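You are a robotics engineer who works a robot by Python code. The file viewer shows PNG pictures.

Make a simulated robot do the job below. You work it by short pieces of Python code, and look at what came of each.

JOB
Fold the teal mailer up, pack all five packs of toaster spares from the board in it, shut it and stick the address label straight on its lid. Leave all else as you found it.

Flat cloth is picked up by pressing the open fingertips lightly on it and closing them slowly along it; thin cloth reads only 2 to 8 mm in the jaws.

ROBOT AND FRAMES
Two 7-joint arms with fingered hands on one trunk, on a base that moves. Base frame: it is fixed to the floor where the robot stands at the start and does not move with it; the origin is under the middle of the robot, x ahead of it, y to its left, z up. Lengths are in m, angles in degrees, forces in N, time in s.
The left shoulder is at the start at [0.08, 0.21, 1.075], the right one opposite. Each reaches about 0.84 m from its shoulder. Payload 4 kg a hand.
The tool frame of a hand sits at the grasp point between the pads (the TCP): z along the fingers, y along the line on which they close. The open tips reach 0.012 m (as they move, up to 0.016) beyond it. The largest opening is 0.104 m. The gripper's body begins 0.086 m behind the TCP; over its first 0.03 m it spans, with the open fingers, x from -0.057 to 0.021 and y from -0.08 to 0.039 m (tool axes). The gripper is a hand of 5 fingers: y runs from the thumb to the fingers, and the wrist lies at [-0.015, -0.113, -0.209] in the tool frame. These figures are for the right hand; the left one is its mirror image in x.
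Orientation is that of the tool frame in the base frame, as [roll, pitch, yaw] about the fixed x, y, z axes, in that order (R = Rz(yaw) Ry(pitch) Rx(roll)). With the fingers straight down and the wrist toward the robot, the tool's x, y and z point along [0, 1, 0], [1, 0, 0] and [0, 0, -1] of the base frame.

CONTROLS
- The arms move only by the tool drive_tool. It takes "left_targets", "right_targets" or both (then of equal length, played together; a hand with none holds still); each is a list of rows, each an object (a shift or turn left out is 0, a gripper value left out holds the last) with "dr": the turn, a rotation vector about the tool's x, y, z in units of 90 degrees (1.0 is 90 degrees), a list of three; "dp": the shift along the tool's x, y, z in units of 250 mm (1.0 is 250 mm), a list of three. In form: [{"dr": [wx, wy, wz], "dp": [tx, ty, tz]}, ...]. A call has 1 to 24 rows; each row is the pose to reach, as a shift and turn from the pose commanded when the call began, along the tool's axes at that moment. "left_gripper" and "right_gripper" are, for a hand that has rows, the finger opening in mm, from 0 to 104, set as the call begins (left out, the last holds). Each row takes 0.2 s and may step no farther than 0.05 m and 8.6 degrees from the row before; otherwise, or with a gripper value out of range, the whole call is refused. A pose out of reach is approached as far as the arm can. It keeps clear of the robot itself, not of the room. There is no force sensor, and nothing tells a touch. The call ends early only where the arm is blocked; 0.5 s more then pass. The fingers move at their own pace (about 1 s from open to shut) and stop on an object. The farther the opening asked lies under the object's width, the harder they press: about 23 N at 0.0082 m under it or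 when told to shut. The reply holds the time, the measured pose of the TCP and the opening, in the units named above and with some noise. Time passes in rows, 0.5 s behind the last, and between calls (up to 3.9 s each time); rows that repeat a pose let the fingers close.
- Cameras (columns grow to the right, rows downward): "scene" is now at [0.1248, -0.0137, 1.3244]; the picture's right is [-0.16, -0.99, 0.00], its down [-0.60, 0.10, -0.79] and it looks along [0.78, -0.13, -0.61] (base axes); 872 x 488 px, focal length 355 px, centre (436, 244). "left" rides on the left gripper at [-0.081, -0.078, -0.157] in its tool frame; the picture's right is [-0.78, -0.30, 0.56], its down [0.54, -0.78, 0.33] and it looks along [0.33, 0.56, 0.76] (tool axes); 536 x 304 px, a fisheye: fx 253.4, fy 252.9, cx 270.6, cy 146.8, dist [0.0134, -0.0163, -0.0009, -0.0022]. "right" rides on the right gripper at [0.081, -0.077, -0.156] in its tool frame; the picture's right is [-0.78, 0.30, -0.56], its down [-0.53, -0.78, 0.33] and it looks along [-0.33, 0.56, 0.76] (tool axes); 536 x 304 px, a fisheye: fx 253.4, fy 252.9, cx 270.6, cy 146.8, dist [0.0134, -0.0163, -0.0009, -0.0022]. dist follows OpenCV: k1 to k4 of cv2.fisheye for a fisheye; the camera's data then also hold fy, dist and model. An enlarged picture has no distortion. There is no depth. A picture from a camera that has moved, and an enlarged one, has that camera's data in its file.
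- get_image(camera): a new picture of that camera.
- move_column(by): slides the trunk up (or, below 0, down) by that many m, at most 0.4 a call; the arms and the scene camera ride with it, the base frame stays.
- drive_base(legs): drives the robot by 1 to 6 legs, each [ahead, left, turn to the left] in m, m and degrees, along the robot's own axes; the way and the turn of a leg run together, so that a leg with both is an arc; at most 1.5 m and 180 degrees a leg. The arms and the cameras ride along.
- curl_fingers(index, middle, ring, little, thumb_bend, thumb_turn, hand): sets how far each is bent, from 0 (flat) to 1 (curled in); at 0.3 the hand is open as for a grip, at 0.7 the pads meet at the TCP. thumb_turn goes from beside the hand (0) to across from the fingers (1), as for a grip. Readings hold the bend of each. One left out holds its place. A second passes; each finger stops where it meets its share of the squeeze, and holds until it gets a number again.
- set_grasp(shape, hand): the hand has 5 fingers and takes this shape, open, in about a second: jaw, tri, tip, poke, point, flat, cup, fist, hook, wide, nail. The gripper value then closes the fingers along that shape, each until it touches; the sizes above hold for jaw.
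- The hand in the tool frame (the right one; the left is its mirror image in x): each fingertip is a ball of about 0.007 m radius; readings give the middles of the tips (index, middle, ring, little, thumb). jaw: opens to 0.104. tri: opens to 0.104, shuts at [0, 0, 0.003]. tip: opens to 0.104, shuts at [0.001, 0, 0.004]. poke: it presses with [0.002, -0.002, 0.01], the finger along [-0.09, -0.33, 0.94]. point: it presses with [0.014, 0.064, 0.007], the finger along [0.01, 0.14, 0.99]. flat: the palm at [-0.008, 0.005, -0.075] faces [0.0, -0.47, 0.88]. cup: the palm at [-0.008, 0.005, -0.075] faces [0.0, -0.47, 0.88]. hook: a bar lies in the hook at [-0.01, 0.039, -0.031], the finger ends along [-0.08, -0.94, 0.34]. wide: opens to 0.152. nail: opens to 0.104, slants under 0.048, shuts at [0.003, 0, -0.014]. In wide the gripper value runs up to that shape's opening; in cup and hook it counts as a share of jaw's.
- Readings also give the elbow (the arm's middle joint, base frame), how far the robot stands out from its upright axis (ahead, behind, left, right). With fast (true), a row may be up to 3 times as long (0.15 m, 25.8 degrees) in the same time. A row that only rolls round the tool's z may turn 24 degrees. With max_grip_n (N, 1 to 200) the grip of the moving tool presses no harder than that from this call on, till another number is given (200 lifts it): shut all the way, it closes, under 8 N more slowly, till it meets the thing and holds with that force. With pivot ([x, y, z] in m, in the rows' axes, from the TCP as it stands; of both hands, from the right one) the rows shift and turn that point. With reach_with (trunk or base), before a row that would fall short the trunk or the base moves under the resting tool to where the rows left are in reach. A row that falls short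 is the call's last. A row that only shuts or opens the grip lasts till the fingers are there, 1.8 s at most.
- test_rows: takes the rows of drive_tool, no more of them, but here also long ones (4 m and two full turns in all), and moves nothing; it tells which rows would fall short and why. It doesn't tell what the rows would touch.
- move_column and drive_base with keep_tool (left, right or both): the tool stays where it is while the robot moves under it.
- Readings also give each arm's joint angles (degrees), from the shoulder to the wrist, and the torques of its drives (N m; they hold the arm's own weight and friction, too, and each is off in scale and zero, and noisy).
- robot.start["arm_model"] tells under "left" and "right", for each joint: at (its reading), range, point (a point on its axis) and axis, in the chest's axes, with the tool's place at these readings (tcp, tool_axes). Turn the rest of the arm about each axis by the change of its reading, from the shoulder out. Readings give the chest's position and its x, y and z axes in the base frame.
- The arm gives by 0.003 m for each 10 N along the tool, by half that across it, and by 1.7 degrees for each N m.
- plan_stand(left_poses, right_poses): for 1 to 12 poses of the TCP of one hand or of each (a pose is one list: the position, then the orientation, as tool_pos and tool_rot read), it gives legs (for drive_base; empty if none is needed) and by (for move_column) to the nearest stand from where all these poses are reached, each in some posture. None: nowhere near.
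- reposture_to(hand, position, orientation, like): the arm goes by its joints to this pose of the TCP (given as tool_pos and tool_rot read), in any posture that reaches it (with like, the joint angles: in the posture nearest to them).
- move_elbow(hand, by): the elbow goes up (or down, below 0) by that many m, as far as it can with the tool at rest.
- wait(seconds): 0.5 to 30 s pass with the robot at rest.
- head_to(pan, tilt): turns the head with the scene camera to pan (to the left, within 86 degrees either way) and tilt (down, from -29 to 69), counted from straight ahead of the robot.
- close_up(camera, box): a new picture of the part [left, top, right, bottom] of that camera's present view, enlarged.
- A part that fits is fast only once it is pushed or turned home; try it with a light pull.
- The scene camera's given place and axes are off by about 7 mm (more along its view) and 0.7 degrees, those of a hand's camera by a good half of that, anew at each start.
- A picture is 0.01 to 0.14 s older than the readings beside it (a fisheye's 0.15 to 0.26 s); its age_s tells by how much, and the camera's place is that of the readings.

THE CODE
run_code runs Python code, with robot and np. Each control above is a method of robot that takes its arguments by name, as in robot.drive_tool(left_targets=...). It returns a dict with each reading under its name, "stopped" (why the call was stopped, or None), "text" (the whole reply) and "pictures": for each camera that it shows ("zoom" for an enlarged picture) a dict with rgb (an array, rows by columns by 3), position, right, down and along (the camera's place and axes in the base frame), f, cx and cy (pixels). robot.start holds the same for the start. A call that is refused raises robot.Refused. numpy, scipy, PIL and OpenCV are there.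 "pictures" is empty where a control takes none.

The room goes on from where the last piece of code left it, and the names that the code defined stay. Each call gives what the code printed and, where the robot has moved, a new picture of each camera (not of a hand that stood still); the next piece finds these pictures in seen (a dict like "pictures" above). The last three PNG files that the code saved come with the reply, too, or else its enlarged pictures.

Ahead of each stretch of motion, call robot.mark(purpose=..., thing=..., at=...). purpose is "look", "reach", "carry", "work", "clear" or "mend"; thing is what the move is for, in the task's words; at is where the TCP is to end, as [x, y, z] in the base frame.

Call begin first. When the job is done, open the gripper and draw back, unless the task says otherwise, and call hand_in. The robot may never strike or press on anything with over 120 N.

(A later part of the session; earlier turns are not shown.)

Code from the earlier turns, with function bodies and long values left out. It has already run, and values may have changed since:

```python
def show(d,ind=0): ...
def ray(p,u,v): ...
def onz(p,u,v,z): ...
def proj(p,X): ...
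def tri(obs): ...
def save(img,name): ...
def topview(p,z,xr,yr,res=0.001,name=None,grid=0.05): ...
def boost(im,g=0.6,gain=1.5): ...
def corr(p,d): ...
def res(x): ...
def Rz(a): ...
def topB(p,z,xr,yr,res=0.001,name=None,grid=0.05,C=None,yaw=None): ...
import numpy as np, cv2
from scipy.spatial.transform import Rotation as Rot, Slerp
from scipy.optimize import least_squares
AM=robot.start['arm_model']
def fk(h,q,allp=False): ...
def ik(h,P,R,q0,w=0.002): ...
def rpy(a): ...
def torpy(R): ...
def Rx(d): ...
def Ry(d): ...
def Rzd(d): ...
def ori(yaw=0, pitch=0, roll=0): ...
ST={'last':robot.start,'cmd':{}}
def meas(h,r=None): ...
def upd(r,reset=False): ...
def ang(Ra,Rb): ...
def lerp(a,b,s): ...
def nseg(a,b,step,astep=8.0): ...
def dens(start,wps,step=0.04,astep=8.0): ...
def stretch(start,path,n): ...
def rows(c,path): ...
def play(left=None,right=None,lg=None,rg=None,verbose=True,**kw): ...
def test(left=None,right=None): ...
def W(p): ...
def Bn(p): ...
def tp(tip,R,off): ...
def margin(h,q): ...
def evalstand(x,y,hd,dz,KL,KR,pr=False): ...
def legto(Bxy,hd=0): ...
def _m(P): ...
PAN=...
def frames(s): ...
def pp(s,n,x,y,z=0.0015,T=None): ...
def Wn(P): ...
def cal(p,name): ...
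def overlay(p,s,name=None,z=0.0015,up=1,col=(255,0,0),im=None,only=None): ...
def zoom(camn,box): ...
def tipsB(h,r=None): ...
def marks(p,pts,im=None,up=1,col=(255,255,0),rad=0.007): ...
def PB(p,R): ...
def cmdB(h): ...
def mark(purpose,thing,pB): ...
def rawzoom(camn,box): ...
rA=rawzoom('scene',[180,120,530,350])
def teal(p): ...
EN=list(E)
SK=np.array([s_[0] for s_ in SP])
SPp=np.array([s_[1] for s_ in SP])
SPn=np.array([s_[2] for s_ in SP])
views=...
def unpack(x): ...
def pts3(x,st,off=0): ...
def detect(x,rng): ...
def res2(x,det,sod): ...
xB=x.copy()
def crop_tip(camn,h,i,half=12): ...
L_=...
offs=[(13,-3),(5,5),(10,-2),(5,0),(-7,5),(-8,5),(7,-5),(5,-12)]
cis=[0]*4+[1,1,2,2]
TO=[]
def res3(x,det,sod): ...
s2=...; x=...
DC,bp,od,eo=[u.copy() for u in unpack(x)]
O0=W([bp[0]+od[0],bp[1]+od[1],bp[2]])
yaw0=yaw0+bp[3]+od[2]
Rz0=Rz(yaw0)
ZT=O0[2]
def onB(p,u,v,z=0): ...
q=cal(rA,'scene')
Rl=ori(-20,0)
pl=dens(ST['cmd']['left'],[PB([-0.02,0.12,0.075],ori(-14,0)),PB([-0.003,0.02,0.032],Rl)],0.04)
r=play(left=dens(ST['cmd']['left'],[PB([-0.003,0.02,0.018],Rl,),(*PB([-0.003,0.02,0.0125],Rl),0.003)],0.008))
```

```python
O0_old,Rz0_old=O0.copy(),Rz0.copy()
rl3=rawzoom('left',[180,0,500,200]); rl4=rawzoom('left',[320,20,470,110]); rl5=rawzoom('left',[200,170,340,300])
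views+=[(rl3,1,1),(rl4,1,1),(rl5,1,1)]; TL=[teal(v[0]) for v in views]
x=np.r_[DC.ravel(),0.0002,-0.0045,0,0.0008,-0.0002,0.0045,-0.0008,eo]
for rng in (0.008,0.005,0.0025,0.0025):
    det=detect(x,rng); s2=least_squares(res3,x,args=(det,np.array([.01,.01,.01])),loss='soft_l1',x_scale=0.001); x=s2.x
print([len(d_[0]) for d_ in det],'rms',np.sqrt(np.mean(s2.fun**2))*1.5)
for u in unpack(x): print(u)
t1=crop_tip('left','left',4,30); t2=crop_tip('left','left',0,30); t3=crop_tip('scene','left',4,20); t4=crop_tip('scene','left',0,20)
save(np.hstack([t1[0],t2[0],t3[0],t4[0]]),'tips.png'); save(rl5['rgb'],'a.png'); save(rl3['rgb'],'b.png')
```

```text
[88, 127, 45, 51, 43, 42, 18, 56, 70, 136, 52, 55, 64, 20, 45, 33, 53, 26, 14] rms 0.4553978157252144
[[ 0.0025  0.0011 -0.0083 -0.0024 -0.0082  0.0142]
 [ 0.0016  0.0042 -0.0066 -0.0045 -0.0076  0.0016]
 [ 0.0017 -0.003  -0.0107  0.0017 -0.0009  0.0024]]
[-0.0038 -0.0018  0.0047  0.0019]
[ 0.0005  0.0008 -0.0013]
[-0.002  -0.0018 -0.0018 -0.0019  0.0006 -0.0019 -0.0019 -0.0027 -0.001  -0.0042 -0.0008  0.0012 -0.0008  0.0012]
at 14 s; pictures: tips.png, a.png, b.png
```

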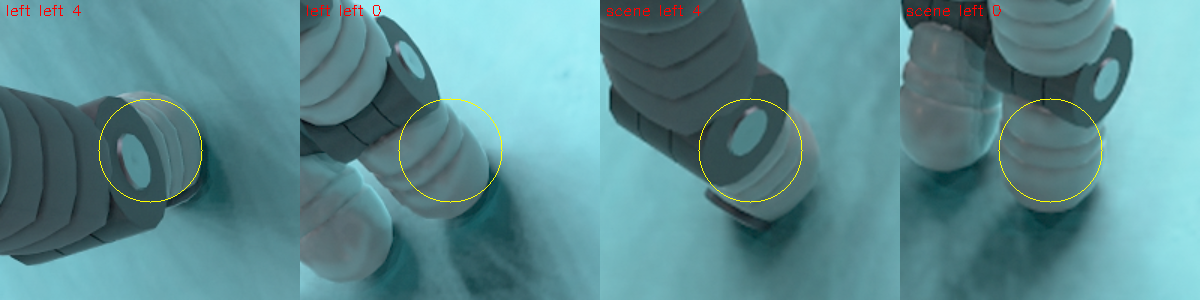

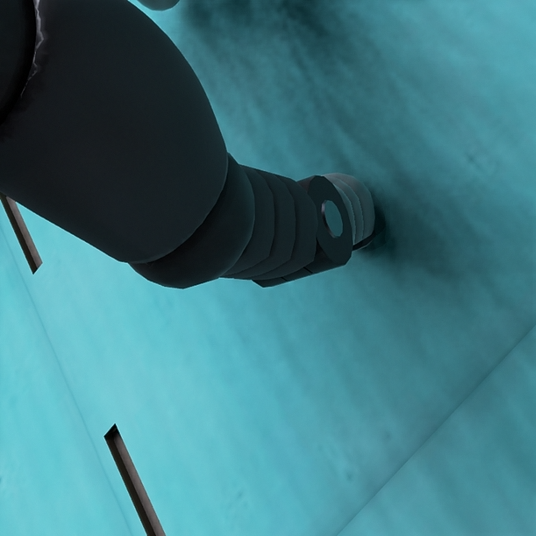

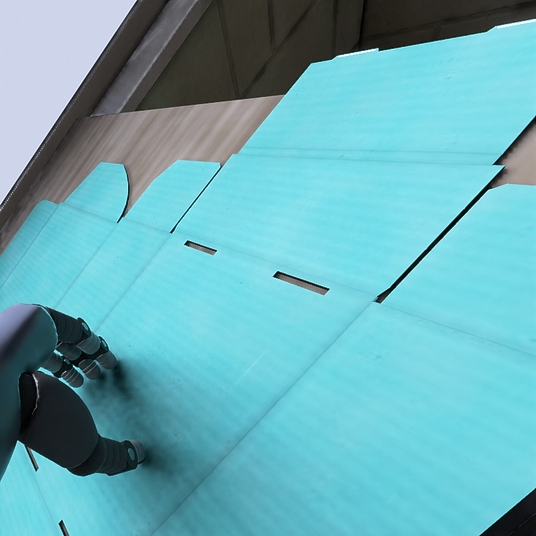

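```python
grp=[0,1,1,1,1,2,2,3,3,4,4,4,5,5,6,6,7,7,7]
def unpack4(x): return x[:18].reshape(3,6),x[18:22],x[22],x[23:23+len(EN)],x[23+len(EN):].reshape(8,6)
def pts4(x,off=0):
    d,bp,sc,eo,vn=unpack4(x); P=SPp*(1+sc)+SPn*(eo[SK]+off)[:,None]
    return Wn(np.c_[P,np.zeros(len(P))]@Rz(bp[3]).T+[bp[0],bp[1],0.003+bp[2]])
def res4(x,det):
    d,bp,sc,eo,vn=unpack4(x); r=[]; PP=pts4(x)
    for (p,ci,st),(idx,uv),g in zip(views,det,grp):
        q=corr(p,d[ci]+vn[g]); P=PP[idx]; a=proj(q,P)
        tang=np.c_[-SPn[idx,1],SPn[idx,0],np.zeros(len(idx))]@Rz0.T; b=proj(q,P+tang*0.005); t=b-a; t/=np.linalg.norm(t,axis=1)[:,None]
        e=(uv-a); r.append((e[:,0]*t[:,1]-e[:,1]*t[:,0])/1.0)
    sg=np.array([[.004,.004,.008,.007,.007,.007],[.0025,.0025,.005,.004,.004,.004],[.0025,.0025,.005,.004,.004,.004]])
    r+= [(d/sg).ravel(),eo/0.001,(vn/([0.0004]*3+[0.0012]*3)).ravel(),[(ZT+bp[2]-0.7600)/0.0007]]
    for raw,ci,uv,P,rr,dd in TO:
        o,dr=ray(corr(raw,d[ci]),*uv); e=(o+dr*((P-o)@dr))-P; r.append(np.array([e@rr,e@dd])/0.0009)
    return np.concatenate(r)
d_,bp,od,eo=unpack(x)
x4=np.r_[d_.ravel(),bp,-0.01,np.zeros(len(EN)),np.zeros(48)]
s4=least_squares(res4,x4,args=(det,),loss='soft_l1',x_scale=0.001)
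print('rms',np.sqrt(np.mean(s4.fun**2)))
for u in unpack4(s4.x): print(u)
```

```text
rms 0.2800604889165552
[[ 0.0026  0.002  -0.0073 -0.0012 -0.0089  0.014 ]
 [ 0.0009  0.0042 -0.007  -0.0055 -0.0074  0.0021]
 [ 0.0014 -0.0032 -0.0112  0.0018 -0.001   0.0024]]
[-0.003  -0.0009  0.0052  0.0016]
-0.011080506854254176
[ 0.0003 -0.0001 -0.0002  0.0008  0.0008 -0.0001 -0.0001  0.      0.0001 -0.0007  0.0002  0.0002  0.0002  0.0002]
[[-0.0001  0.0001 -0.0002 -0.0002 -0.0005  0.0001]
 [ 0.0002 -0.      0.      0.0005  0.0003 -0.0001]
 [-0.0002  0.      0.0001  0.0001 -0.0006 -0.0006]
 [-0.0001  0.     -0.      0.0001 -0.0001  0.0001]
 [-0.0001 -0.0001  0.0001  0.0001 -0.0001 -0.0004]
 [ 0.0001 -0.     -0.001  -0.0005  0.0003  0.0001]
 [ 0.     -0.0001 -0.0001  0.0001 -0.0001  0.0001]
 [ 0.0006  0.0001  0.0001  0.0001  0.0004  0.0006]]
at 14 s; pictures: none, as the robot has not moved
```

```python
DC,bp,sc,eo,vn=[np.copy(u) for u in unpack4(s4.x)]
O0=W([bp[0],bp[1],bp[2]]); yaw0=yaw0+bp[3]; Rz0=Rz(yaw0); ZT=O0[2]; K_=1+float(sc)
PAN={n:(par,None if hp is None else (hp[0]*K_,hp[1]*K_),ax,[(a*K_,b*K_) for a,b in poly]) for n,(par,hp,ax,poly) in PAN.items()}
q=cal(rA,'scene'); print('edge',onB(q,733,452),onB(q,724,150),onB(q,20,410),onB(q,140,416))
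p0,Rl=cmdB('left'); print(p0,Bn(meas('left')[0]))
TIP=np.array([0.011,0.095,-0.021])
def tipP(tip,R,off=None): return PB(*tp(tip,R,TIP if off is None else off))
a=np.array([p0[0]+0.001,p0[1]-0.001,0.0125]); b=a+[-0.085,-0.165,0]
pl=[PB(a,Rl)]+[PB(a+(b-a)*(3*t*t-2*t**3),Rl) for t in np.linspace(0,1,14)[1:]]
pr=dens(ST['cmd']['right'],[tipP([0.055,-0.395,0.075],ori(85,15))],0.04,7)
test(pl,pr); print(len(pl),len(pr))
```

```text
edge [-0.1382 -0.2616  0.    ] [ 0.1952 -0.262   0.    ] [-0.14   0.312  0.   ] [-0.1387  0.2116  0.    ]
[0.     0.0209 0.0073] [0.0018 0.0185 0.015 ]
left every row is in reach
left fingertips at the last pose, as now bent (base frame): [[0.732, -0.17, 0.769], [0.729, -0.153, 0.769], [0.728, -0.137, 0.773], [0.727, -0.122, 0.785], [0.657, -0.175, 0.77]]
right every row is in reach
right fingertips at the last pose, as now bent (base frame): [[0.937, -0.325, 0.831], [0.998, -0.413, 0.844], [1.013, -0.41, 0.849], [1.025, -0.407, 0.852], [0.954, -0.382, 0.825]]
14 13
at 14 s; pictures: scene
```

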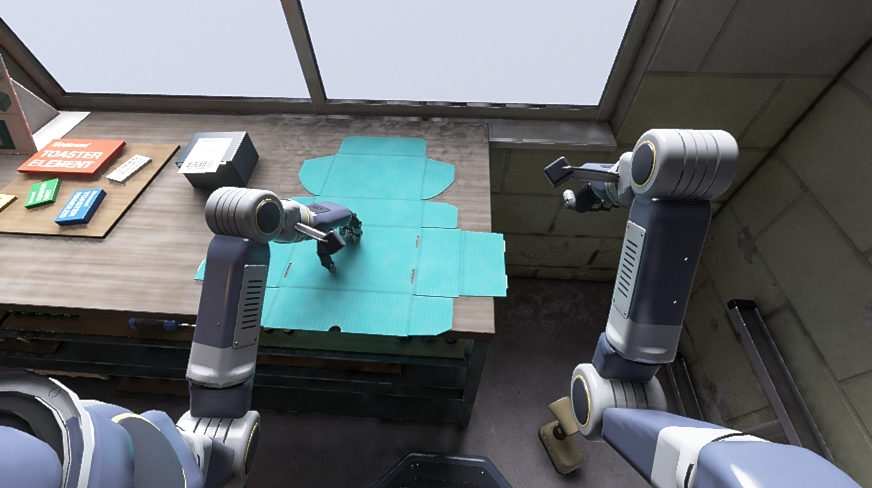

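```python
mark('work','teal mailer: slide it over the bench corner',b)
r=play(left=pl,right=pr)
print(r['right_bend'],r['right_fingertips'],r['left_joint torques'],r['chest position'])
S={'x':-0.085,'y':-0.165}
zA=zoom('scene',[280,130,680,420]); overlay(zA,S,'o1.png')
```

```text
left err mm (bench axes) [-0.9 -1.6  2.2] deg 0.3 gap 0.0604 q [25.2, 15.5, -56.4, 120.9, 3.7, -93.0, 16.4]
right err mm (bench axes) [-0.1 -1.5  0.5] deg 0.2 gap 0.0514 q [25.1, 55.9, 3.8, 44.7, 49.8, -114.9, -96.0]
[0.0, 1.0, 1.0, 1.0, 1.0, 0.87] [[0.0116, 0.0978, -0.0254], [-0.0099, -0.007, -0.0564], [-0.0251, -0.0094, -0.0629], [-0.0369, -0.0098, -0.0672], [0.0173, 0.0322, -0.0277]] [0.73, 3.73, 0.93, 5.14, -0.07, 0.29, 0.16] [0.3633, -0.4071, 1.0748]
at 18 s; pictures: scene, right, left, o1.png
```

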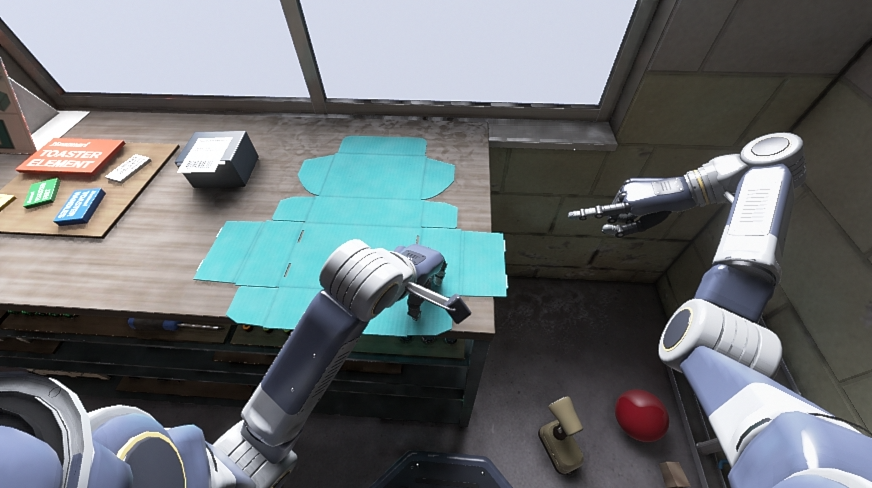

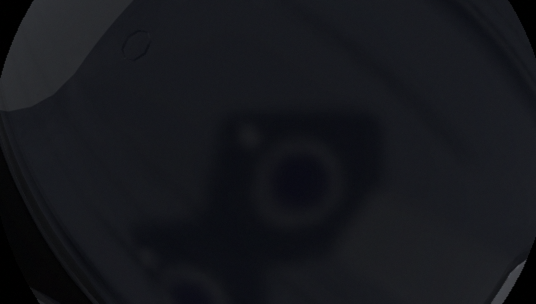

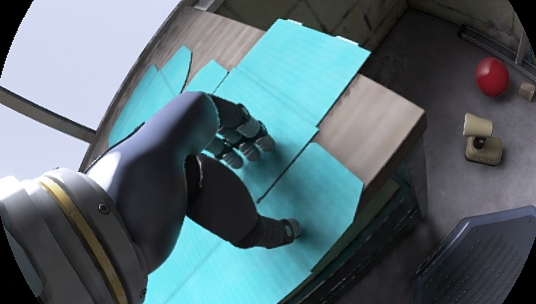

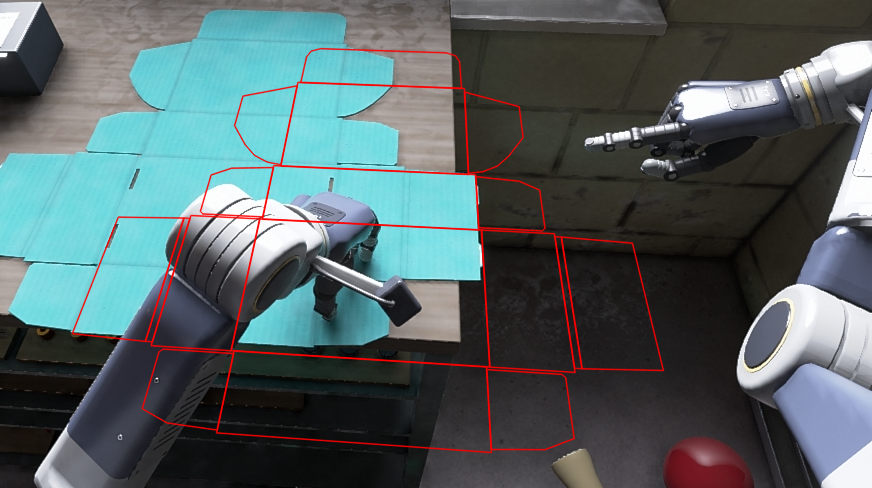

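```python
S={}
t1=crop_tip('left','left',4,30); t2=crop_tip('left','left',0,30); t3=crop_tip('scene','left',4,20); t4=crop_tip('scene','left',0,20)
save(np.hstack([t1[0],t2[0],t3[0],t4[0]]),'tips.png')
zH=zoom('scene',[560,125,810,265]); save(marks(zH,tipsB('right')),'o2.png')
zA=zoom('scene',[180,120,530,350]); overlay(zA,S,'o1.png')
print(r['right_joint torques'])
```

```text
[-0.17, 15.5, -0.24, 4.29, 0.92, -0.23, 0.13]
at 18 s; pictures: tips.png, o2.png, o1.png
```

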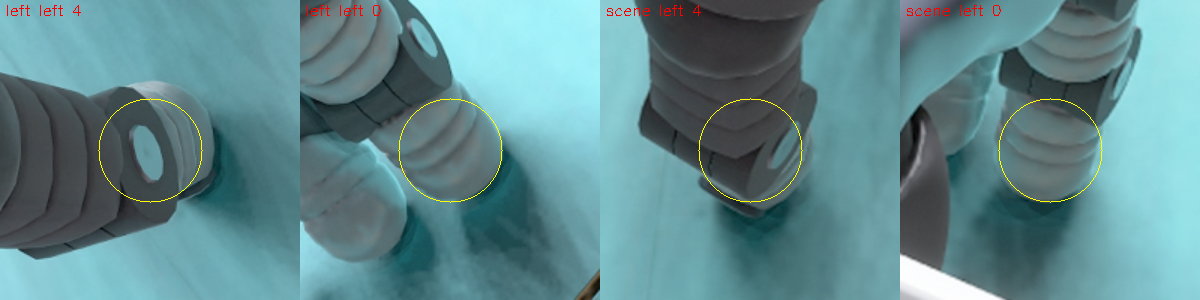

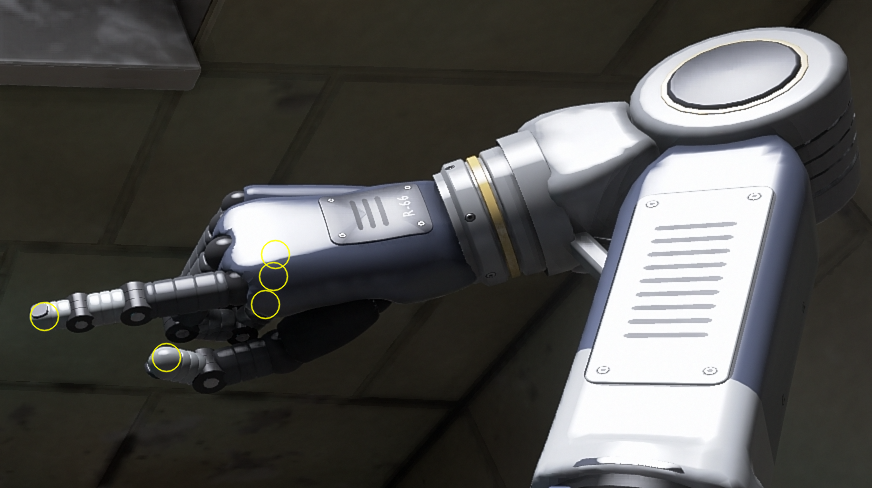

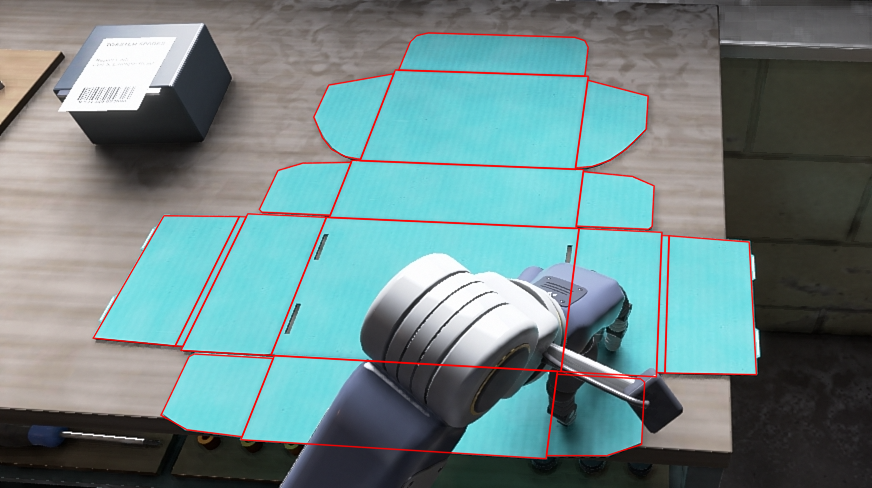

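```python
lib3=r'''
def chestT(r=None):
    r=r or ST['last']; return np.array(r['chest position']),np.array(r['chest axes']).T
def toChest(pose):
    c,Rc=chestT(); return Rc.T@(pose[0]-c),Rc.T@pose[1]
def segd(P,a,b):
    t=np.clip((P-a)@(b-a)/((b-a)@(b-a)),0,1); return np.linalg.norm(P-a-t*(b-a))
def camclear(h,q):
    P,R,pts=fk(h,q,True); c=P+R@np.array([0.081*(1 if h=='right' else -1),-0.077,-0.156])
    ax=pts[5]-pts[4]; ax/=np.linalg.norm(ax); return segd(c,pts[5]-ax*0.3,pts[5])
def swivels(h,pose,n=9):
    P,R=toChest(pose); seen_=[]; q=np.array(ST['last'][h+'_joint angles'],float); c,Rc=chestT()
    rg=np.array(AM[h]['range'])
    for sgn in (1,-1):
        qq,e,a=ik(h,P,R,q,w=0.0005)
        for j3 in np.arange(qq[2],sgn*100,sgn*15):
            def f(x):
                p,r=fk(h,x); return np.r_[(p-P)*10,Rot.from_matrix(r@R.T).as_rotvec()*2,0.002*(x[2]-j3)]
            s=least_squares(f,np.clip(qq,rg[:,0]+.1,rg[:,1]-.1),bounds=(rg[:,0],rg[:,1]),x_scale=30,max_nfev=30); qq=s.x
            seen_.append((qq[2],np.round(qq),round(np.linalg.norm(fk(h,qq)[0]-P)*1000,1),np.round(Bn(Rc@fk(h,qq,True)[2][3]+c),3),round(camclear(h,qq),3)))
    for s_ in sorted(seen_,key=lambda t:t[0]): print('  ',*s_[1:])
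'''
open('lib3.py','w').write(lib3); exec(lib3)
TIP=np.array([0.0116,0.0978,-0.0254])
print('now',camclear('right',r['right_joint angles']),Bn(r['right_elbow'])); swivels('right',ST['cmd']['right'])
print('lift start'); swivels('right',tipP([0.052,-0.275,-0.015],ori(80,20)))
print('lift end'); swivels('right',tipP([-0.025,-0.262,0.06],ori(80,12)))
```

```text
now 0.022524398398914264 [-0.199  -0.5062  0.1282]
   [ 49.  77. -90.  44. 134. -84. -97.] 0.0 [-0.238 -0.643  0.248] 0.076
   [ 48.  71. -75.  44. 119. -89. -93.] 0.0 [-0.241 -0.633  0.213] 0.067
   [ 46.  66. -60.  44. 104. -94. -91.] 0.0 [-0.239 -0.615  0.183] 0.058
   [ 42.  62. -45.  44.  91. -99. -91.] 0.0 [-0.234 -0.593  0.16 ] 0.048
   [  37.   59.  -30.   44.   78. -104.  -91.] 0.0 [-0.225 -0.568  0.143] 0.039
   [  32.   57.  -15.   44.   66. -109.  -93.] 0.0 [-0.214 -0.542  0.134] 0.03
   [  32.   57.  -15.   44.   66. -109.  -93.] 0.0 [-0.214 -0.542  0.134] 0.03
   [  26.   56.   -0.   44.   53. -113.  -95.] 0.0 [-0.202 -0.515  0.13 ] 0.025
   [  23.   56.    7.   44.   46. -115.  -97.] 0.2 [-0.195 -0.503  0.131] 0.023
   [  23.   56.    8.   44.   46. -115.  -97.] 0.7 [-0.195 -0.502  0.131] 0.024
   [  23.   56.    8.   44.   46. -115.  -97.] 1.2 [-0.194 -0.501  0.131] 0.024
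   [  23.   56.    9.   44.   45. -115.  -97.] 1.7 [-0.194 -0.5    0.132] 0.024
   [  23.   56.    9.   44.   45. -115.  -98.] 2.2 [-0.193 -0.499  0.132] 0.024
   [  22.   56.   10.   44.   44. -115.  -98.] 2.7 [-0.192 -0.498  0.132] 0.024
lift start
   [ 45.  58. -85.  53. 121. -65. -92.] 0.0 [-0.252 -0.604  0.154] 0.099
   [ 44.  51. -70.  53. 106. -72. -89.] 0.0 [-0.262 -0.582  0.121] 0.091
   [ 40.  46. -55.  53.  93. -78. -88.] 0.0 [-0.267 -0.554  0.096] 0.083
   [ 34.  42. -40.  53.  82. -83. -89.] 0.0 [-0.268 -0.526  0.08 ] 0.075
   [ 28.  39. -25.  53.  72. -88. -90.] 0.0 [-0.265 -0.498  0.069] 0.067
   [ 21.  37. -10.  53.  63. -93. -91.] 0.0 [-0.26  -0.472  0.064] 0.06
   [ 13.  37.   5.  53.  54. -97. -94.] 0.0 [-0.253 -0.446  0.063] 0.054
   [ 13.  37.   5.  53.  54. -97. -94.] 0.0 [-0.253 -0.446  0.063] 0.054
   [   6.   38.   20.   53.   44. -100.  -97.] 0.0 [-0.244 -0.42   0.067] 0.049
   [  -1.   40.   35.   53.   34. -103. -101.] 0.0 [-0.232 -0.395  0.075] 0.046
   [  -7.   44.   50.   53.   22. -106. -106.] 0.0 [-0.218 -0.371  0.09 ] 0.047
   [ -11.   49.   65.   53.    8. -107. -112.] 0.0 [-0.2   -0.349  0.112] 0.052
   [ -14.   55.   80.   53.   -7. -107. -119.] 0.0 [-0.18  -0.332  0.142] 0.061
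   [ -14.   63.   95.   53.  -24. -105. -126.] 0.0 [-0.159 -0.325  0.179] 0.073
lift end
   [ 61.  72. -96.  88. 116. -57. -67.] 0.0 [-0.294 -0.668  0.221] 0.108
   [ 60.  57. -81.  88.  99. -71. -62.] 0.0 [-0.309 -0.637  0.15 ] 0.099
   [ 56.  46. -66.  88.  87. -83. -62.] 0.0 [-0.313 -0.594  0.1  ] 0.086
   [ 49.  38. -51.  88.  77. -92. -63.] 0.0 [-0.311 -0.551  0.071] 0.074
   [ 40.  33. -36.  88.  69. -99. -65.] 0.0 [-0.306 -0.514  0.054] 0.063
   [  29.   30.  -21.   88.   62. -105.  -68.] 0.0 [-0.301 -0.481  0.046] 0.052
   [  29.   30.  -21.   88.   62. -105.  -68.] 0.0 [-0.301 -0.481  0.046] 0.052
   [  19.   29.   -6.   88.   56. -109.  -71.] 0.0 [-0.294 -0.452  0.042] 0.042
   [   8.   29.    9.   88.   49. -113.  -74.] 0.0 [-0.286 -0.423  0.043] 0.032
   [   3.   30.   16.   88.   46. -115.  -76.] 0.2 [-0.283 -0.411  0.044] 0.028
   [   3.   30.   16.   88.   46. -115.  -76.] 0.6 [-0.283 -0.41   0.044] 0.028
   [   2.   29.   17.   88.   46. -115.  -76.] 0.9 [-0.283 -0.408  0.044] 0.028
   [   2.   29.   18.   88.   45. -115.  -76.] 1.3 [-0.283 -0.407  0.044] 0.027
   [   1.   29.   18.   88.   45. -115.  -76.] 1.7 [-0.283 -0.406  0.044] 0.027
   [   1.   29.   19.   89.   45. -115.  -77.] 2.1 [-0.283 -0.404  0.044] 0.027
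at 18 s; pictures: none, as the robot has not moved
```

```python
mark('mend','right arm posture',cmdB('right')[0])
r=upd(robot.move_elbow(hand='right',by=0.06)); print(r['stopped'],r['right_joint angles'],Bn(r['right_elbow']),Bn(meas('right')[0])-cmdB('right')[0])
TF=np.array([0.011,0.104,-0.024])
Rl=ori(-45,0)
p0,R0=cmdB('left')
tgt=tp([0.03,-0.01,0.075],Rl,TF)
mark('mend','teal mailer base panel',tgt[0])
pl=dens(ST['cmd']['left'],[PB(p0+[0,0.005,0.025],R0),PB(*tgt)],0.04)
r=play(left=pl)
r=upd(robot.set_grasp(shape='flat',hand='left')); print(r['left_bend'],r['left_fingertips']); print(tipsB('left'))
```

```text
None [46.7, 66.0, -61.2, 45.3, 105.3, -93.8, -91.2] [-0.2442 -0.6166  0.181 ] [-0.0006  0.0001  0.0006]
left err mm (bench axes) [-3.4 -1.4 -0.1] deg 0.2 gap 0.0599 q [54.2, 30.1, -35.6, 109.0, 51.8, -104.4, -37.0]
[0.02, 0.03, 0.03, 0.06, 0.33, 0.09] [[-0.0111, 0.0946, -0.022], [0.0102, 0.1028, -0.0155], [0.0326, 0.0953, -0.0202], [0.0537, 0.0726, -0.0322], [-0.0464, 0.0541, -0.0463]]
[[ 0.0044 -0.0206  0.0727]
 [ 0.0252 -0.0114  0.0663]
 [ 0.0358  0.0097  0.0711]
 [ 0.0347  0.0407  0.0832]
 [-0.0493 -0.017   0.097 ]]
at 23 s; pictures: scene, left
```

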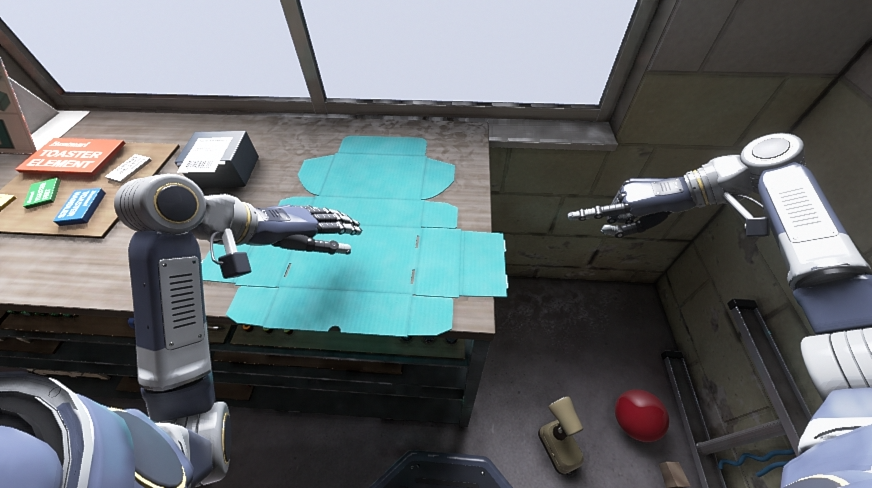

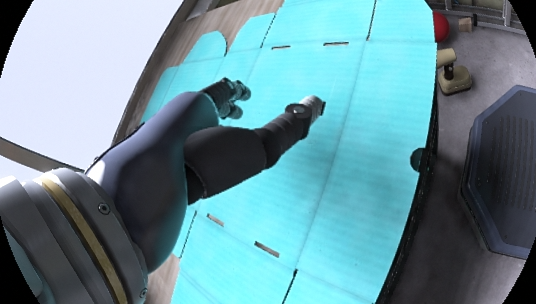

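```python
TF=np.array([0.0102,0.1028,-0.0155]); Rl=ori(-42,10)
a=np.array([0.032,-0.012,0.0055])
mark('work','teal mailer: slide it over the bench corner',tp(a+[-0.085,-0.165,0],Rl,TF)[0])
pl=dens(ST['cmd']['left'],[tipP(a+[0,0,0.014],Rl,TF),(*tipP(a,Rl,TF),0.005)],0.025)
d=np.array([-0.085,-0.165,0])
pl+=[tipP(a+d*t,Rl,TF) for t in (0.02,0.07,0.14,0.22)]
r=play(left=pl); print(r['left_fingertips'],r['left_joint torques']); print(tipsB('left'))
S={'x':-0.085*0.22,'y':-0.165*0.22}
zA=zoom('scene',[200,120,580,370]); overlay(zA,S,'o1.png')
```

```text
left err mm (bench axes) [-0.4  0.7 -0.7] deg 0.4 gap 0.0 q [58.7, 4.4, -35.8, 111.5, 43.4, -89.3, -54.4]
[[-0.0121, 0.0971, -0.0247], [0.0102, 0.1058, -0.019], [0.0337, 0.0979, -0.0237], [0.0546, 0.0759, -0.036], [-0.0406, 0.0568, -0.0468]] [0.63, 3.92, 0.36, 6.42, 0.88, 0.59, 0.24]
[[-0.0075 -0.0596  0.0125]
 [ 0.0145 -0.0495  0.0085]
 [ 0.0239 -0.0263  0.0119]
 [ 0.0202  0.0051  0.0204]
 [-0.0589 -0.0517  0.0273]]
at 26 s; pictures: scene, left, o1.png
```

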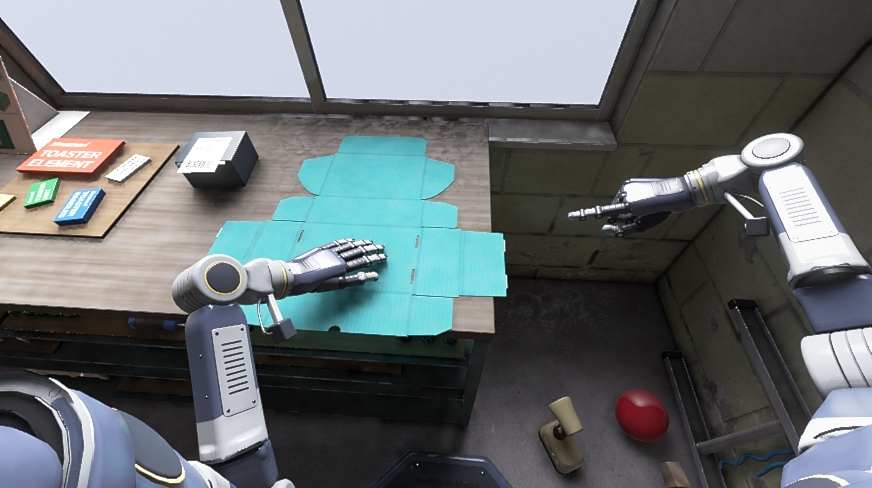

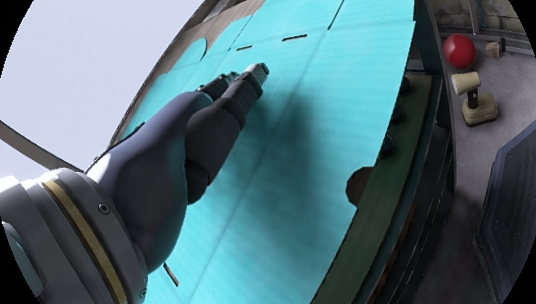

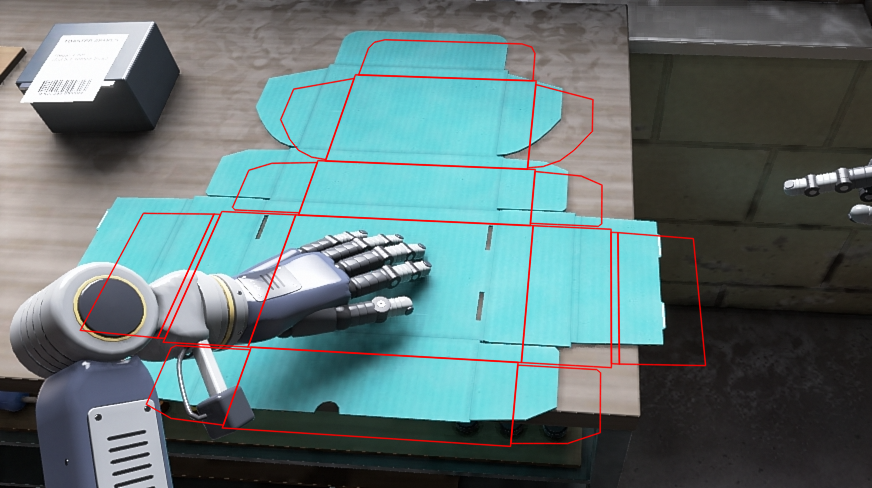

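```python
p0,Rl=cmdB('left'); u=d/np.linalg.norm(d)
p1=p0+[0,0,-0.005]
pl=[PB(p0+[0,0,-0.003],Rl),PB(p1,Rl)]+[PB(p1+u*t,Rl) for t in (0.003,0.01,0.02,0.03)]
r=play(left=pl); print(r['left_fingertips'],r['left_joint torques']); print(tipsB('left'))
S={'x':u[0]*0.03,'y':u[1]*0.03}
zA=zoom('scene',[200,120,580,370]); overlay(zA,S,'o1.png')
```

```text
left err mm (bench axes) [-0.6 -1.9  1.3] deg 0.5 gap 0.0 q [57.3, -1.9, -36.5, 115.2, 39.6, -87.6, -54.5]
[[-0.0121, 0.0971, -0.0247], [0.0112, 0.1074, -0.0204], [0.0337, 0.0979, -0.0237], [0.0546, 0.0759, -0.036], [-0.0406, 0.0568, -0.0468]] [0.59, 1.11, -0.28, 5.68, 0.29, -0.25, 0.08]
[[-0.0211 -0.0881  0.0105]
 [ 0.0025 -0.0779  0.0082]
 [ 0.01   -0.0545  0.0098]
 [ 0.0061 -0.023   0.0179]
 [-0.0727 -0.0804  0.0249]]
at 27 s; pictures: scene, left, o1.png
```

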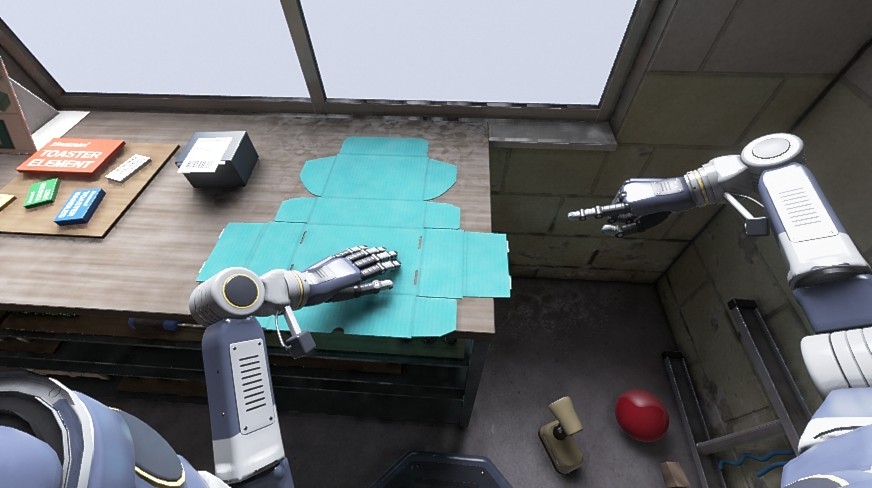

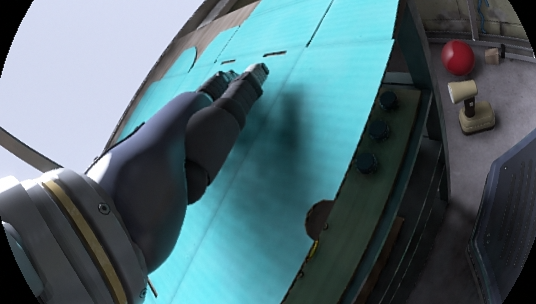

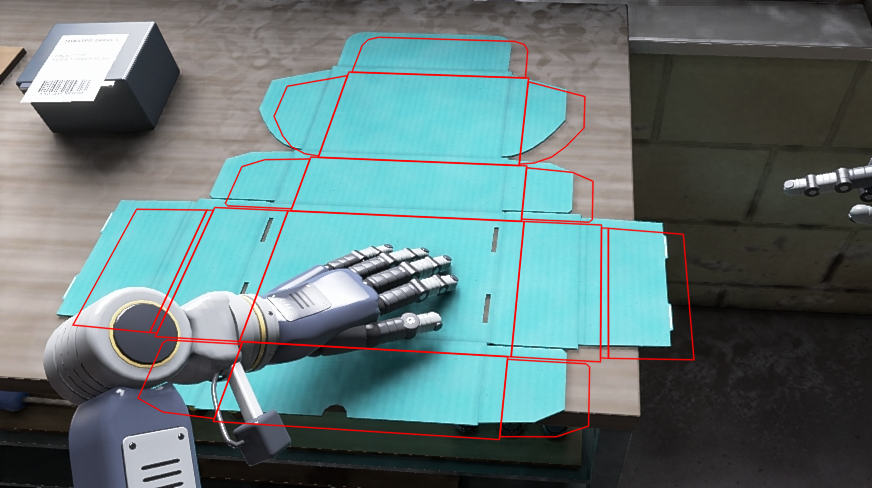

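```python
p0,Rl=cmdB('left')
p1=p0+[0,0,-0.008]
pl=[PB(p0+[0,0,-0.004],Rl),PB(p1,Rl)]+[PB(p1+u*t,Rl) for t in (0.003,0.01,0.02,0.03)]
r=play(left=pl); print(r['left_fingertips'],r['left_joint torques']); print(tipsB('left'))
S={'x':u[0]*0.035,'y':u[1]*0.035}
zA=zoom('scene',[200,120,580,370]); overlay(zA,S,'o1.png')
```

```text
left err mm (bench axes) [ 0.7 -0.4  5.1] deg 1.9 gap 0.0 q [55.6, -9.1, -36.5, 118.3, 36.0, -84.5, -56.3]
[[-0.0121, 0.0971, -0.0247], [0.0109, 0.1075, -0.0218], [0.0337, 0.0979, -0.0237], [0.0546, 0.0759, -0.036], [-0.0406, 0.0568, -0.0468]] [-0.6, -0.93, -1.36, 2.82, -0.38, -1.54, -0.04]
[[-0.0339 -0.1123  0.0083]
 [-0.0107 -0.1021  0.0077]
 [-0.003  -0.0785  0.0078]
 [-0.0073 -0.047   0.0154]
 [-0.0858 -0.1048  0.0216]]
at 29 s; pictures: scene, left, o1.png
```

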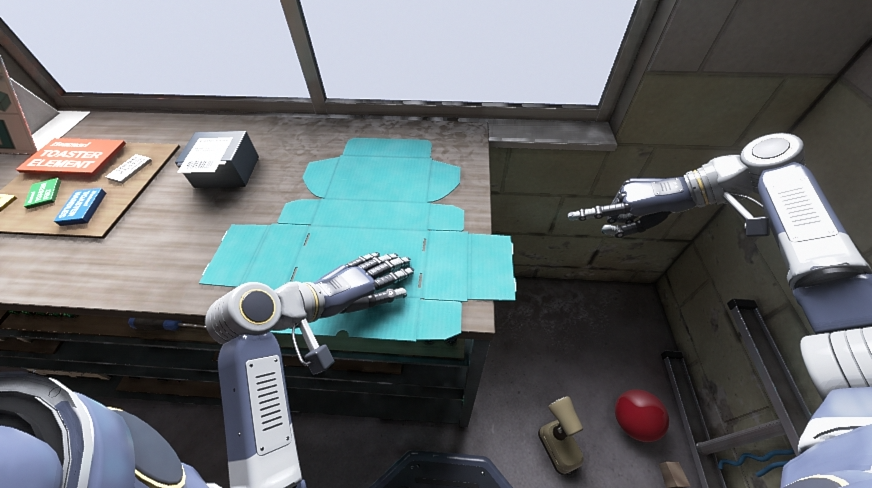

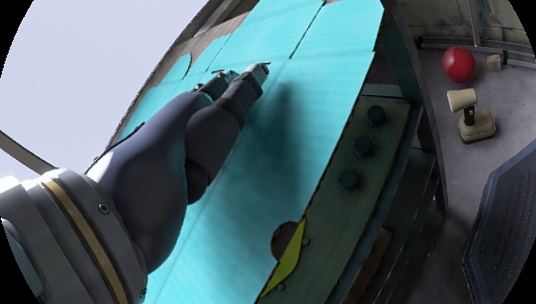

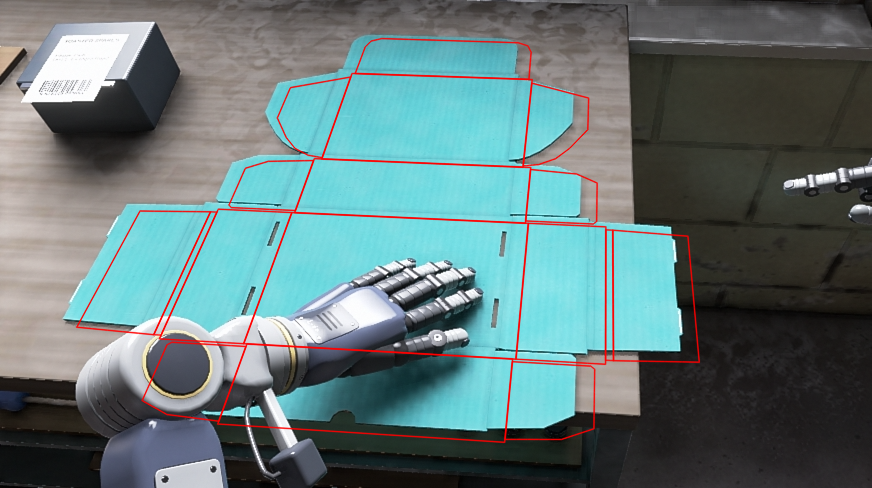

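```python
lib4=r'''
AX=np.array([0,0.6046,0.7965]); WC=np.array([-0.015,-0.113,-0.209])
MCP=np.array([[0.006,0.021,-0.073],[-0.011,0.026,-0.071],[-0.028,0.023,-0.073],[-0.044,0.014,-0.078]])
FLN=np.array([[0.044,0.028,0.0195],[0.046,0.030,0.020],[0.044,0.028,0.0195],[0.036,0.022,0.018]])
def chain(base,tip,L,bulge,k=0.6):
    d=tip-base; D=np.linalg.norm(d); e=d/D; b=bulge-e*(bulge@e); b/=np.linalg.norm(b)
    L=np.array(L)*max(1,D/sum(L)); best=None
    for t in np.linspace(0,2.0,81):
        a=np.array([0,-t,-t*(1+k)]); P=np.cumsum(np.c_[L*np.cos(a),L*np.sin(a)],0); er=abs(np.linalg.norm(P[-1])-D)
        if best is None or er<best[0]: best=(er,P)
    P=best[1]; th=-np.arctan2(P[-1,1],P[-1,0]); P=P@np.array([[np.cos(th),np.sin(th)],[-np.sin(th),np.cos(th)]])
    return [base]+[base+e*p[0]+b*p[1] for p in P[:2]]+[tip]
def handmodel(h,tips):
    m=np.array([1 if h=='right' else -1,1,1.]); tips=np.array(tips,float)*m; S_=[]
    def seg(a,b,r0,r1,name,n=4):
        for t in np.linspace(0,1,n): S_.append((a+(b-a)*t,r0+(r1-r0)*t,name))
    for i,nm in enumerate(['index','middle','ring','little']):
        d=tips[i]-MCP[i]; c=chain(MCP[i],tips[i],FLN[i],np.array([0,d[2],-d[1]]))
        seg(c[0],c[1],0.0105,0.009,nm+'1',5); seg(c[1],c[2],0.009,0.008,nm+'2'); seg(c[2],c[3],0.008,0.0075,nm+'3')
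        seg(np.array([-0.015+(MCP[i][0]+0.019)*0.6,-0.04,-0.116]),MCP[i],0.02,0.012,'palm',5)
    cm=np.array([0.006,-0.032,-0.098]); c=chain(cm,tips[4],[0.05,0.036,0.024],np.array([0.3,-1,0.5]),1.0)
    seg(c[0],c[1],0.018,0.014,'thumb1',5); seg(c[1],c[2],0.011,0.010,'thumb2'); seg(c[2],c[3],0.010,0.0085,'thumb3')
    seg(WC+AX*0.1,WC+AX*0.04,0.031,0.04,'flange'); S_.append((WC,0.058,'wrist'))
    cam_=np.array([0.081,-0.077,-0.156])-0.008*np.array([-0.33,0.56,0.76]); S_.append((cam_,0.025,'camera')); seg(WC+AX*0.05,cam_,0.01,0.01,'bracket')
    return np.array([s[0] for s in S_])*m,np.array([s[1] for s in S_]),[s[2] for s in S_]
def polyd(P,poly):
    # distance in the plane from points to polygon (0 inside)
    V=np.array(poly); d=np.full(len(P),1e9); ins=np.zeros(len(P),bool)
    for a,b in zip(V,np.roll(V,-1,0)):
        t=np.clip((P-a)@(b-a)/((b-a)@(b-a)),0,1); d=np.minimum(d,np.linalg.norm(P-a-t[:,None]*(b-a),axis=1))
        ins^=((a[1]>P[:,1])!=(b[1]>P[:,1]))&(P[:,0]<(b[0]-a[0])*(P[:,1]-a[1])/(b[1]-a[1]+1e-12)+a[0])
    return np.where(ins,0,d)
BOXES={'bench':([-0.139,-0.262,-0.04],[0.46,1.3,0.0]),'printer':([0.15,0.28,0],[0.32,0.42,0.1])}
def sphB(hm,pose): return (hm[0]@pose[1].T+pose[0]-O0)@Rz0
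def clear(hm,pose,s,lim=0.006,other=None):
    P=sphB(hm,pose); out=[]; T=frames(s)
    for n,(R,t) in T.items():
        Q=(P-t)@R; d=np.hypot(polyd(Q[:,:2],PAN[n][3]),Q[:,2])-0.0015-hm[1]; i=np.argmin(d)
        if d[i]<lim: out.append(f'{n}:{hm[2][i]}:{d[i]*1000:.0f}')
    for n,(lo,hi) in BOXES.items():
        d=np.linalg.norm(np.maximum(0,np.maximum(np.array(lo)-P,P-np.array(hi))),axis=1)-hm[1]; i=np.argmin(d)
        if d[i]<lim: out.append(f'{n}:{hm[2][i]}:{d[i]*1000:.0f}')
    if other is not None:
        Q=sphB(*other); D=np.linalg.norm(P[:,None]-Q[None],axis=2)-hm[1][:,None]-other[0][1][None]; i,j=np.unravel_index(np.argmin(D),D.shape)
        if D[i,j]<0.02: out.append(f'HAND {hm[2][i]}-{other[0][2][j]}:{D[i,j]*1000:.0f}')
    return ' '.join(out)
def hm_now(h): return handmodel(h,ST['last'][h+'_fingertips'])
def drawhand(p,h,im=None):
    hm=hm_now(h); P=sphB(hm,meas(h))
    for a,rr in zip(P,hm[1]): im=marks(p,a,im,rad=rr)
    return im
def follow(h,path,q=None,pr=True,every=1):
    q=np.array(ST['last'][h+'_joint angles'],float) if q is None else q; c,Rc=chestT(); out=[]
    for i,p in enumerate(path):
        q,e,a=ik(h,*toChest(p),q,w=0.02); q,e,a=ik(h,*toChest(p),q,w=0.002); out.append(q)
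        if pr and (i%every==0 or i==len(path)-1 or e>0.003): print(i,np.round(q),f'e{e*1000:.0f} cam{camclear(h,q):.3f} elbow',np.round(Bn(Rc@fk(h,q,True)[2][3]+c),2))
    return out
def fit(obs,s,keys,prior=None):
    # obs: (picture, panel, x, y, zface, u, v)
    def f(x):
        t=dict(s); t.update(zip(keys,x)); T=frames(t); r=[]
        for p,n,a,b,c,u,v in obs: r+=list(proj(p,Wn(pp(t,n,a,b,c,T)))[0]-[u,v])
        return np.array(r)
    o=least_squares(f,[s.get(k,0) for k in keys],x_scale=[0.001 if k in 'xyz' else 1 for k in keys]); t=dict(s); t.update(zip(keys,[float(v) for v in o.x]))
    print({k:round(t[k],4) for k in keys},'res',np.round(o.fun,1)); return t
'''
open('lib4.py','w').write(lib4); exec(lib4)
za=zoom('scene',[200,200,450,380]); zb=zoom('scene',[560,125,810,265])
save(np.vstack([drawhand(za,'left'),drawhand(zb,'right')]),'o2.png')
def sc_(x,y): return x*K_,y*K_
S=fit([(zA,'R2',0.0712*K_,-0.2865*K_,0.0015,671,227),(zA,'R2',-0.0712*K_,-0.2865*K_,0.0015,680,350),(zA,'L2',0.0712*K_,0.2865*K_,0.0015,127,205),(zA,'L2',-0.0712*K_,0.2865*K_,0.0015,64,319)],{},['x','y','yaw'])
```

```text
{'x': -0.0073, 'y': -0.0153, 'yaw': 0.344} res [-0.6 -0.1  0.2  0.2  0.4 -0.2 -0.1  0.3]
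at 29 s; pictures: o2.png
```

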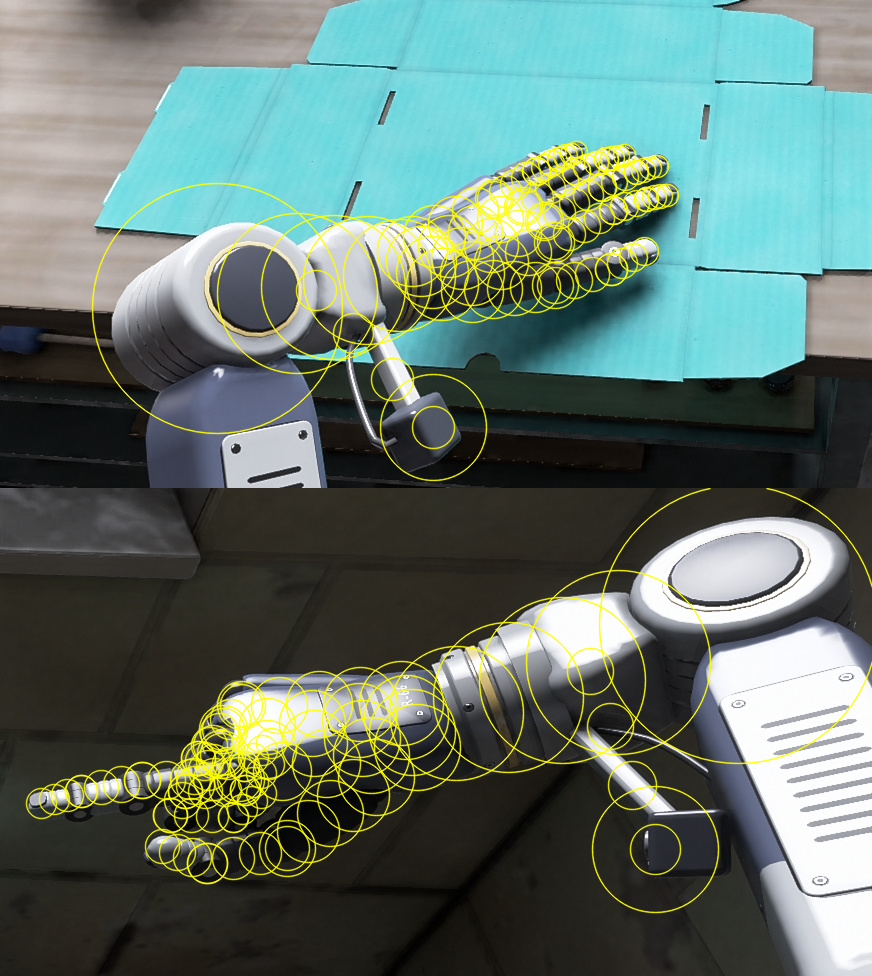

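```python
def st(s,**k): t=dict(s); t.update(k); return t
def BX(s,p): return Rzd(s.get('yaw',0))@np.array(p,float)+[s.get('x',0),s.get('y',0),0]
hmL=hm_now('left'); hmR=hm_now('right'); TF=np.array([0.0105,0.106,-0.0195])
Rl=ori(-82,-3); holdL=tipP(BX(S,[0.04,-0.03,0.0035]),Rl,TF)
p0,R0=cmdB('left')
pl=dens(ST['cmd']['left'],[PB(p0+[0.004,0.004,0.022],R0),tipP(BX(S,[0.04,-0.03,0.022]),Rl,TF),(*holdL,0.007)],0.03,7)
follow('left',pl,every=4)
Rr=ori(50,12)
ths=[-4]+list(range(5,116,10))
def fw(th): 
    a=-0.1465 if th<10 else -0.1465+min(1,(th-5)/40)*0.009
    return tipP(pp(st(S,F=th),'F',a,-0.06,-0.009),Rr)
for th in ths: print(th,np.round(Bn(fw(th)[0]+fw(th)[1]@TIP),4),'R',clear(hmR,fw(th),st(S,F=max(th,0)),other=(hmL,holdL)),'| L',clear(hmL,holdL,st(S,F=max(th,0))))
pre=[tipP([-0.13,-0.33,0.075],ori(62,12)),tipP([-0.195,-0.17,0.025],Rr),tipP([-0.178,-0.105,-0.012],Rr),fw(-4)]
pr=dens(ST['cmd']['right'],pre,0.04,7)
for p in pr: print(np.round(Bn(p[0]+p[1]@TIP),3),clear(hmR,p,S,0.01))
follow('right',pr+[fw(t) for t in ths[1:]],every=4);
```

```text
0 [ 53.  -3. -36. 119.  37. -88. -50.] e0 cam0.090 elbow [-0.44 -0.01  0.02]
4 [ 60.  41. -59.  91.  70. -90. -56.] e0 cam0.083 elbow [-0.33  0.19  0.08]
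8 [ 57.  66. -79.  73.  96. -80. -70.] e0 cam0.084 elbow [-0.28  0.25  0.19]
9 [ 58.  67. -82.  73.  97. -78. -71.] e0 cam0.087 elbow [-0.28  0.25  0.19]
-4 [-0.1527 -0.0762 -0.0123] R F:index2:-7 FR:little1:3 | L base:middle3:-5 bench:middle3:-2
5 [-0.154  -0.0762 -0.0015] R F:index3:-8 FR:little1:5 | L base:middle3:-5 bench:middle3:-2
15 [-0.1513 -0.0762  0.01  ] R F:index3:-7 FR:little1:4 | L base:middle3:-5 bench:middle3:-2
25 [-0.1467 -0.0761  0.0205] R F:index2:-7 FR:little1:4 | L base:middle3:-5 bench:middle3:-2
35 [-0.1406 -0.0761  0.0298] R F:index2:-5 FR:little1:4 | L base:middle3:-5 bench:middle3:-2
45 [-0.1333 -0.0761  0.0375] R F:index2:-2 FR:little1:5 | L base:middle3:-5 bench:middle3:-2
55 [-0.1263 -0.076   0.0454] R F:index3:-1 | L base:middle3:-5 bench:middle3:-2
65 [-0.118 -0.076  0.052] R F:index3:-1 | L base:middle3:-5 bench:middle3:-2
75 [-0.1088 -0.0759  0.057 ] R F:index3:-0 | L base:middle3:-5 bench:middle3:-2
85 [-0.0988 -0.0759  0.0604] R F:index3:-0 | L base:middle3:-5 bench:middle3:-2
95 [-0.0883 -0.0758  0.0619] R F:index3:-0 | L base:middle3:-5 bench:middle3:-2
105 [-0.0778 -0.0757  0.0617] R F:index3:0 | L base:middle3:-5 bench:middle3:-2
115 [-0.0674 -0.0757  0.0596] R F:index3:0 | L base:middle3:-5 bench:middle3:-2
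[ 0.024 -0.382  0.079] 
[-0.007 -0.371  0.078] 
[-0.038 -0.36   0.078] 
[-0.068 -0.349  0.077] 
[-0.099 -0.34   0.076] 
[-0.13  -0.33   0.075] 
[-0.143 -0.298  0.065] 
[-0.156 -0.266  0.055] 
[-0.169 -0.234  0.045] 
[-0.182 -0.202  0.035] 
[-0.195 -0.17   0.025] 
[-0.187 -0.138  0.006] 
[-0.178 -0.105 -0.012] 
[-0.153 -0.076 -0.012] F:index2:-7 FR:little1:3 bench:index3:6
0 [ 57.  63. -69.  62. 108. -87. -83.] e0 cam0.070 elbow [-0.29 -0.64  0.17]
4 [ 95.  51. -88. 110.  94. -76. -57.] e0 cam0.097 elbow [-0.46 -0.64  0.12]
8 [  91.   75. -133.  136.   44.  -25.    4.] e0 cam0.116 elbow [-0.44 -0.7   0.25]
12 [  47.   54. -139.  126.  -12.  -55.   67.] e0 cam0.116 elbow [-0.26 -0.6   0.15]
16 [  42.   49. -122.  125.    3.  -59.   53.] e0 cam0.116 elbow [-0.26 -0.58  0.13]
20 [  42.   45. -109.  125.   15.  -62.   39.] e0 cam0.116 elbow [-0.27 -0.57  0.11]
24 [ 41.  43. -98. 120.  23. -63.  27.] e0 cam0.116 elbow [-0.27 -0.56  0.1 ]
25 [ 40.  42. -96. 118.  25. -62.  25.] e0 cam0.116 elbow [-0.27 -0.55  0.09]
at 29 s; pictures: none, as the robot has not moved
```

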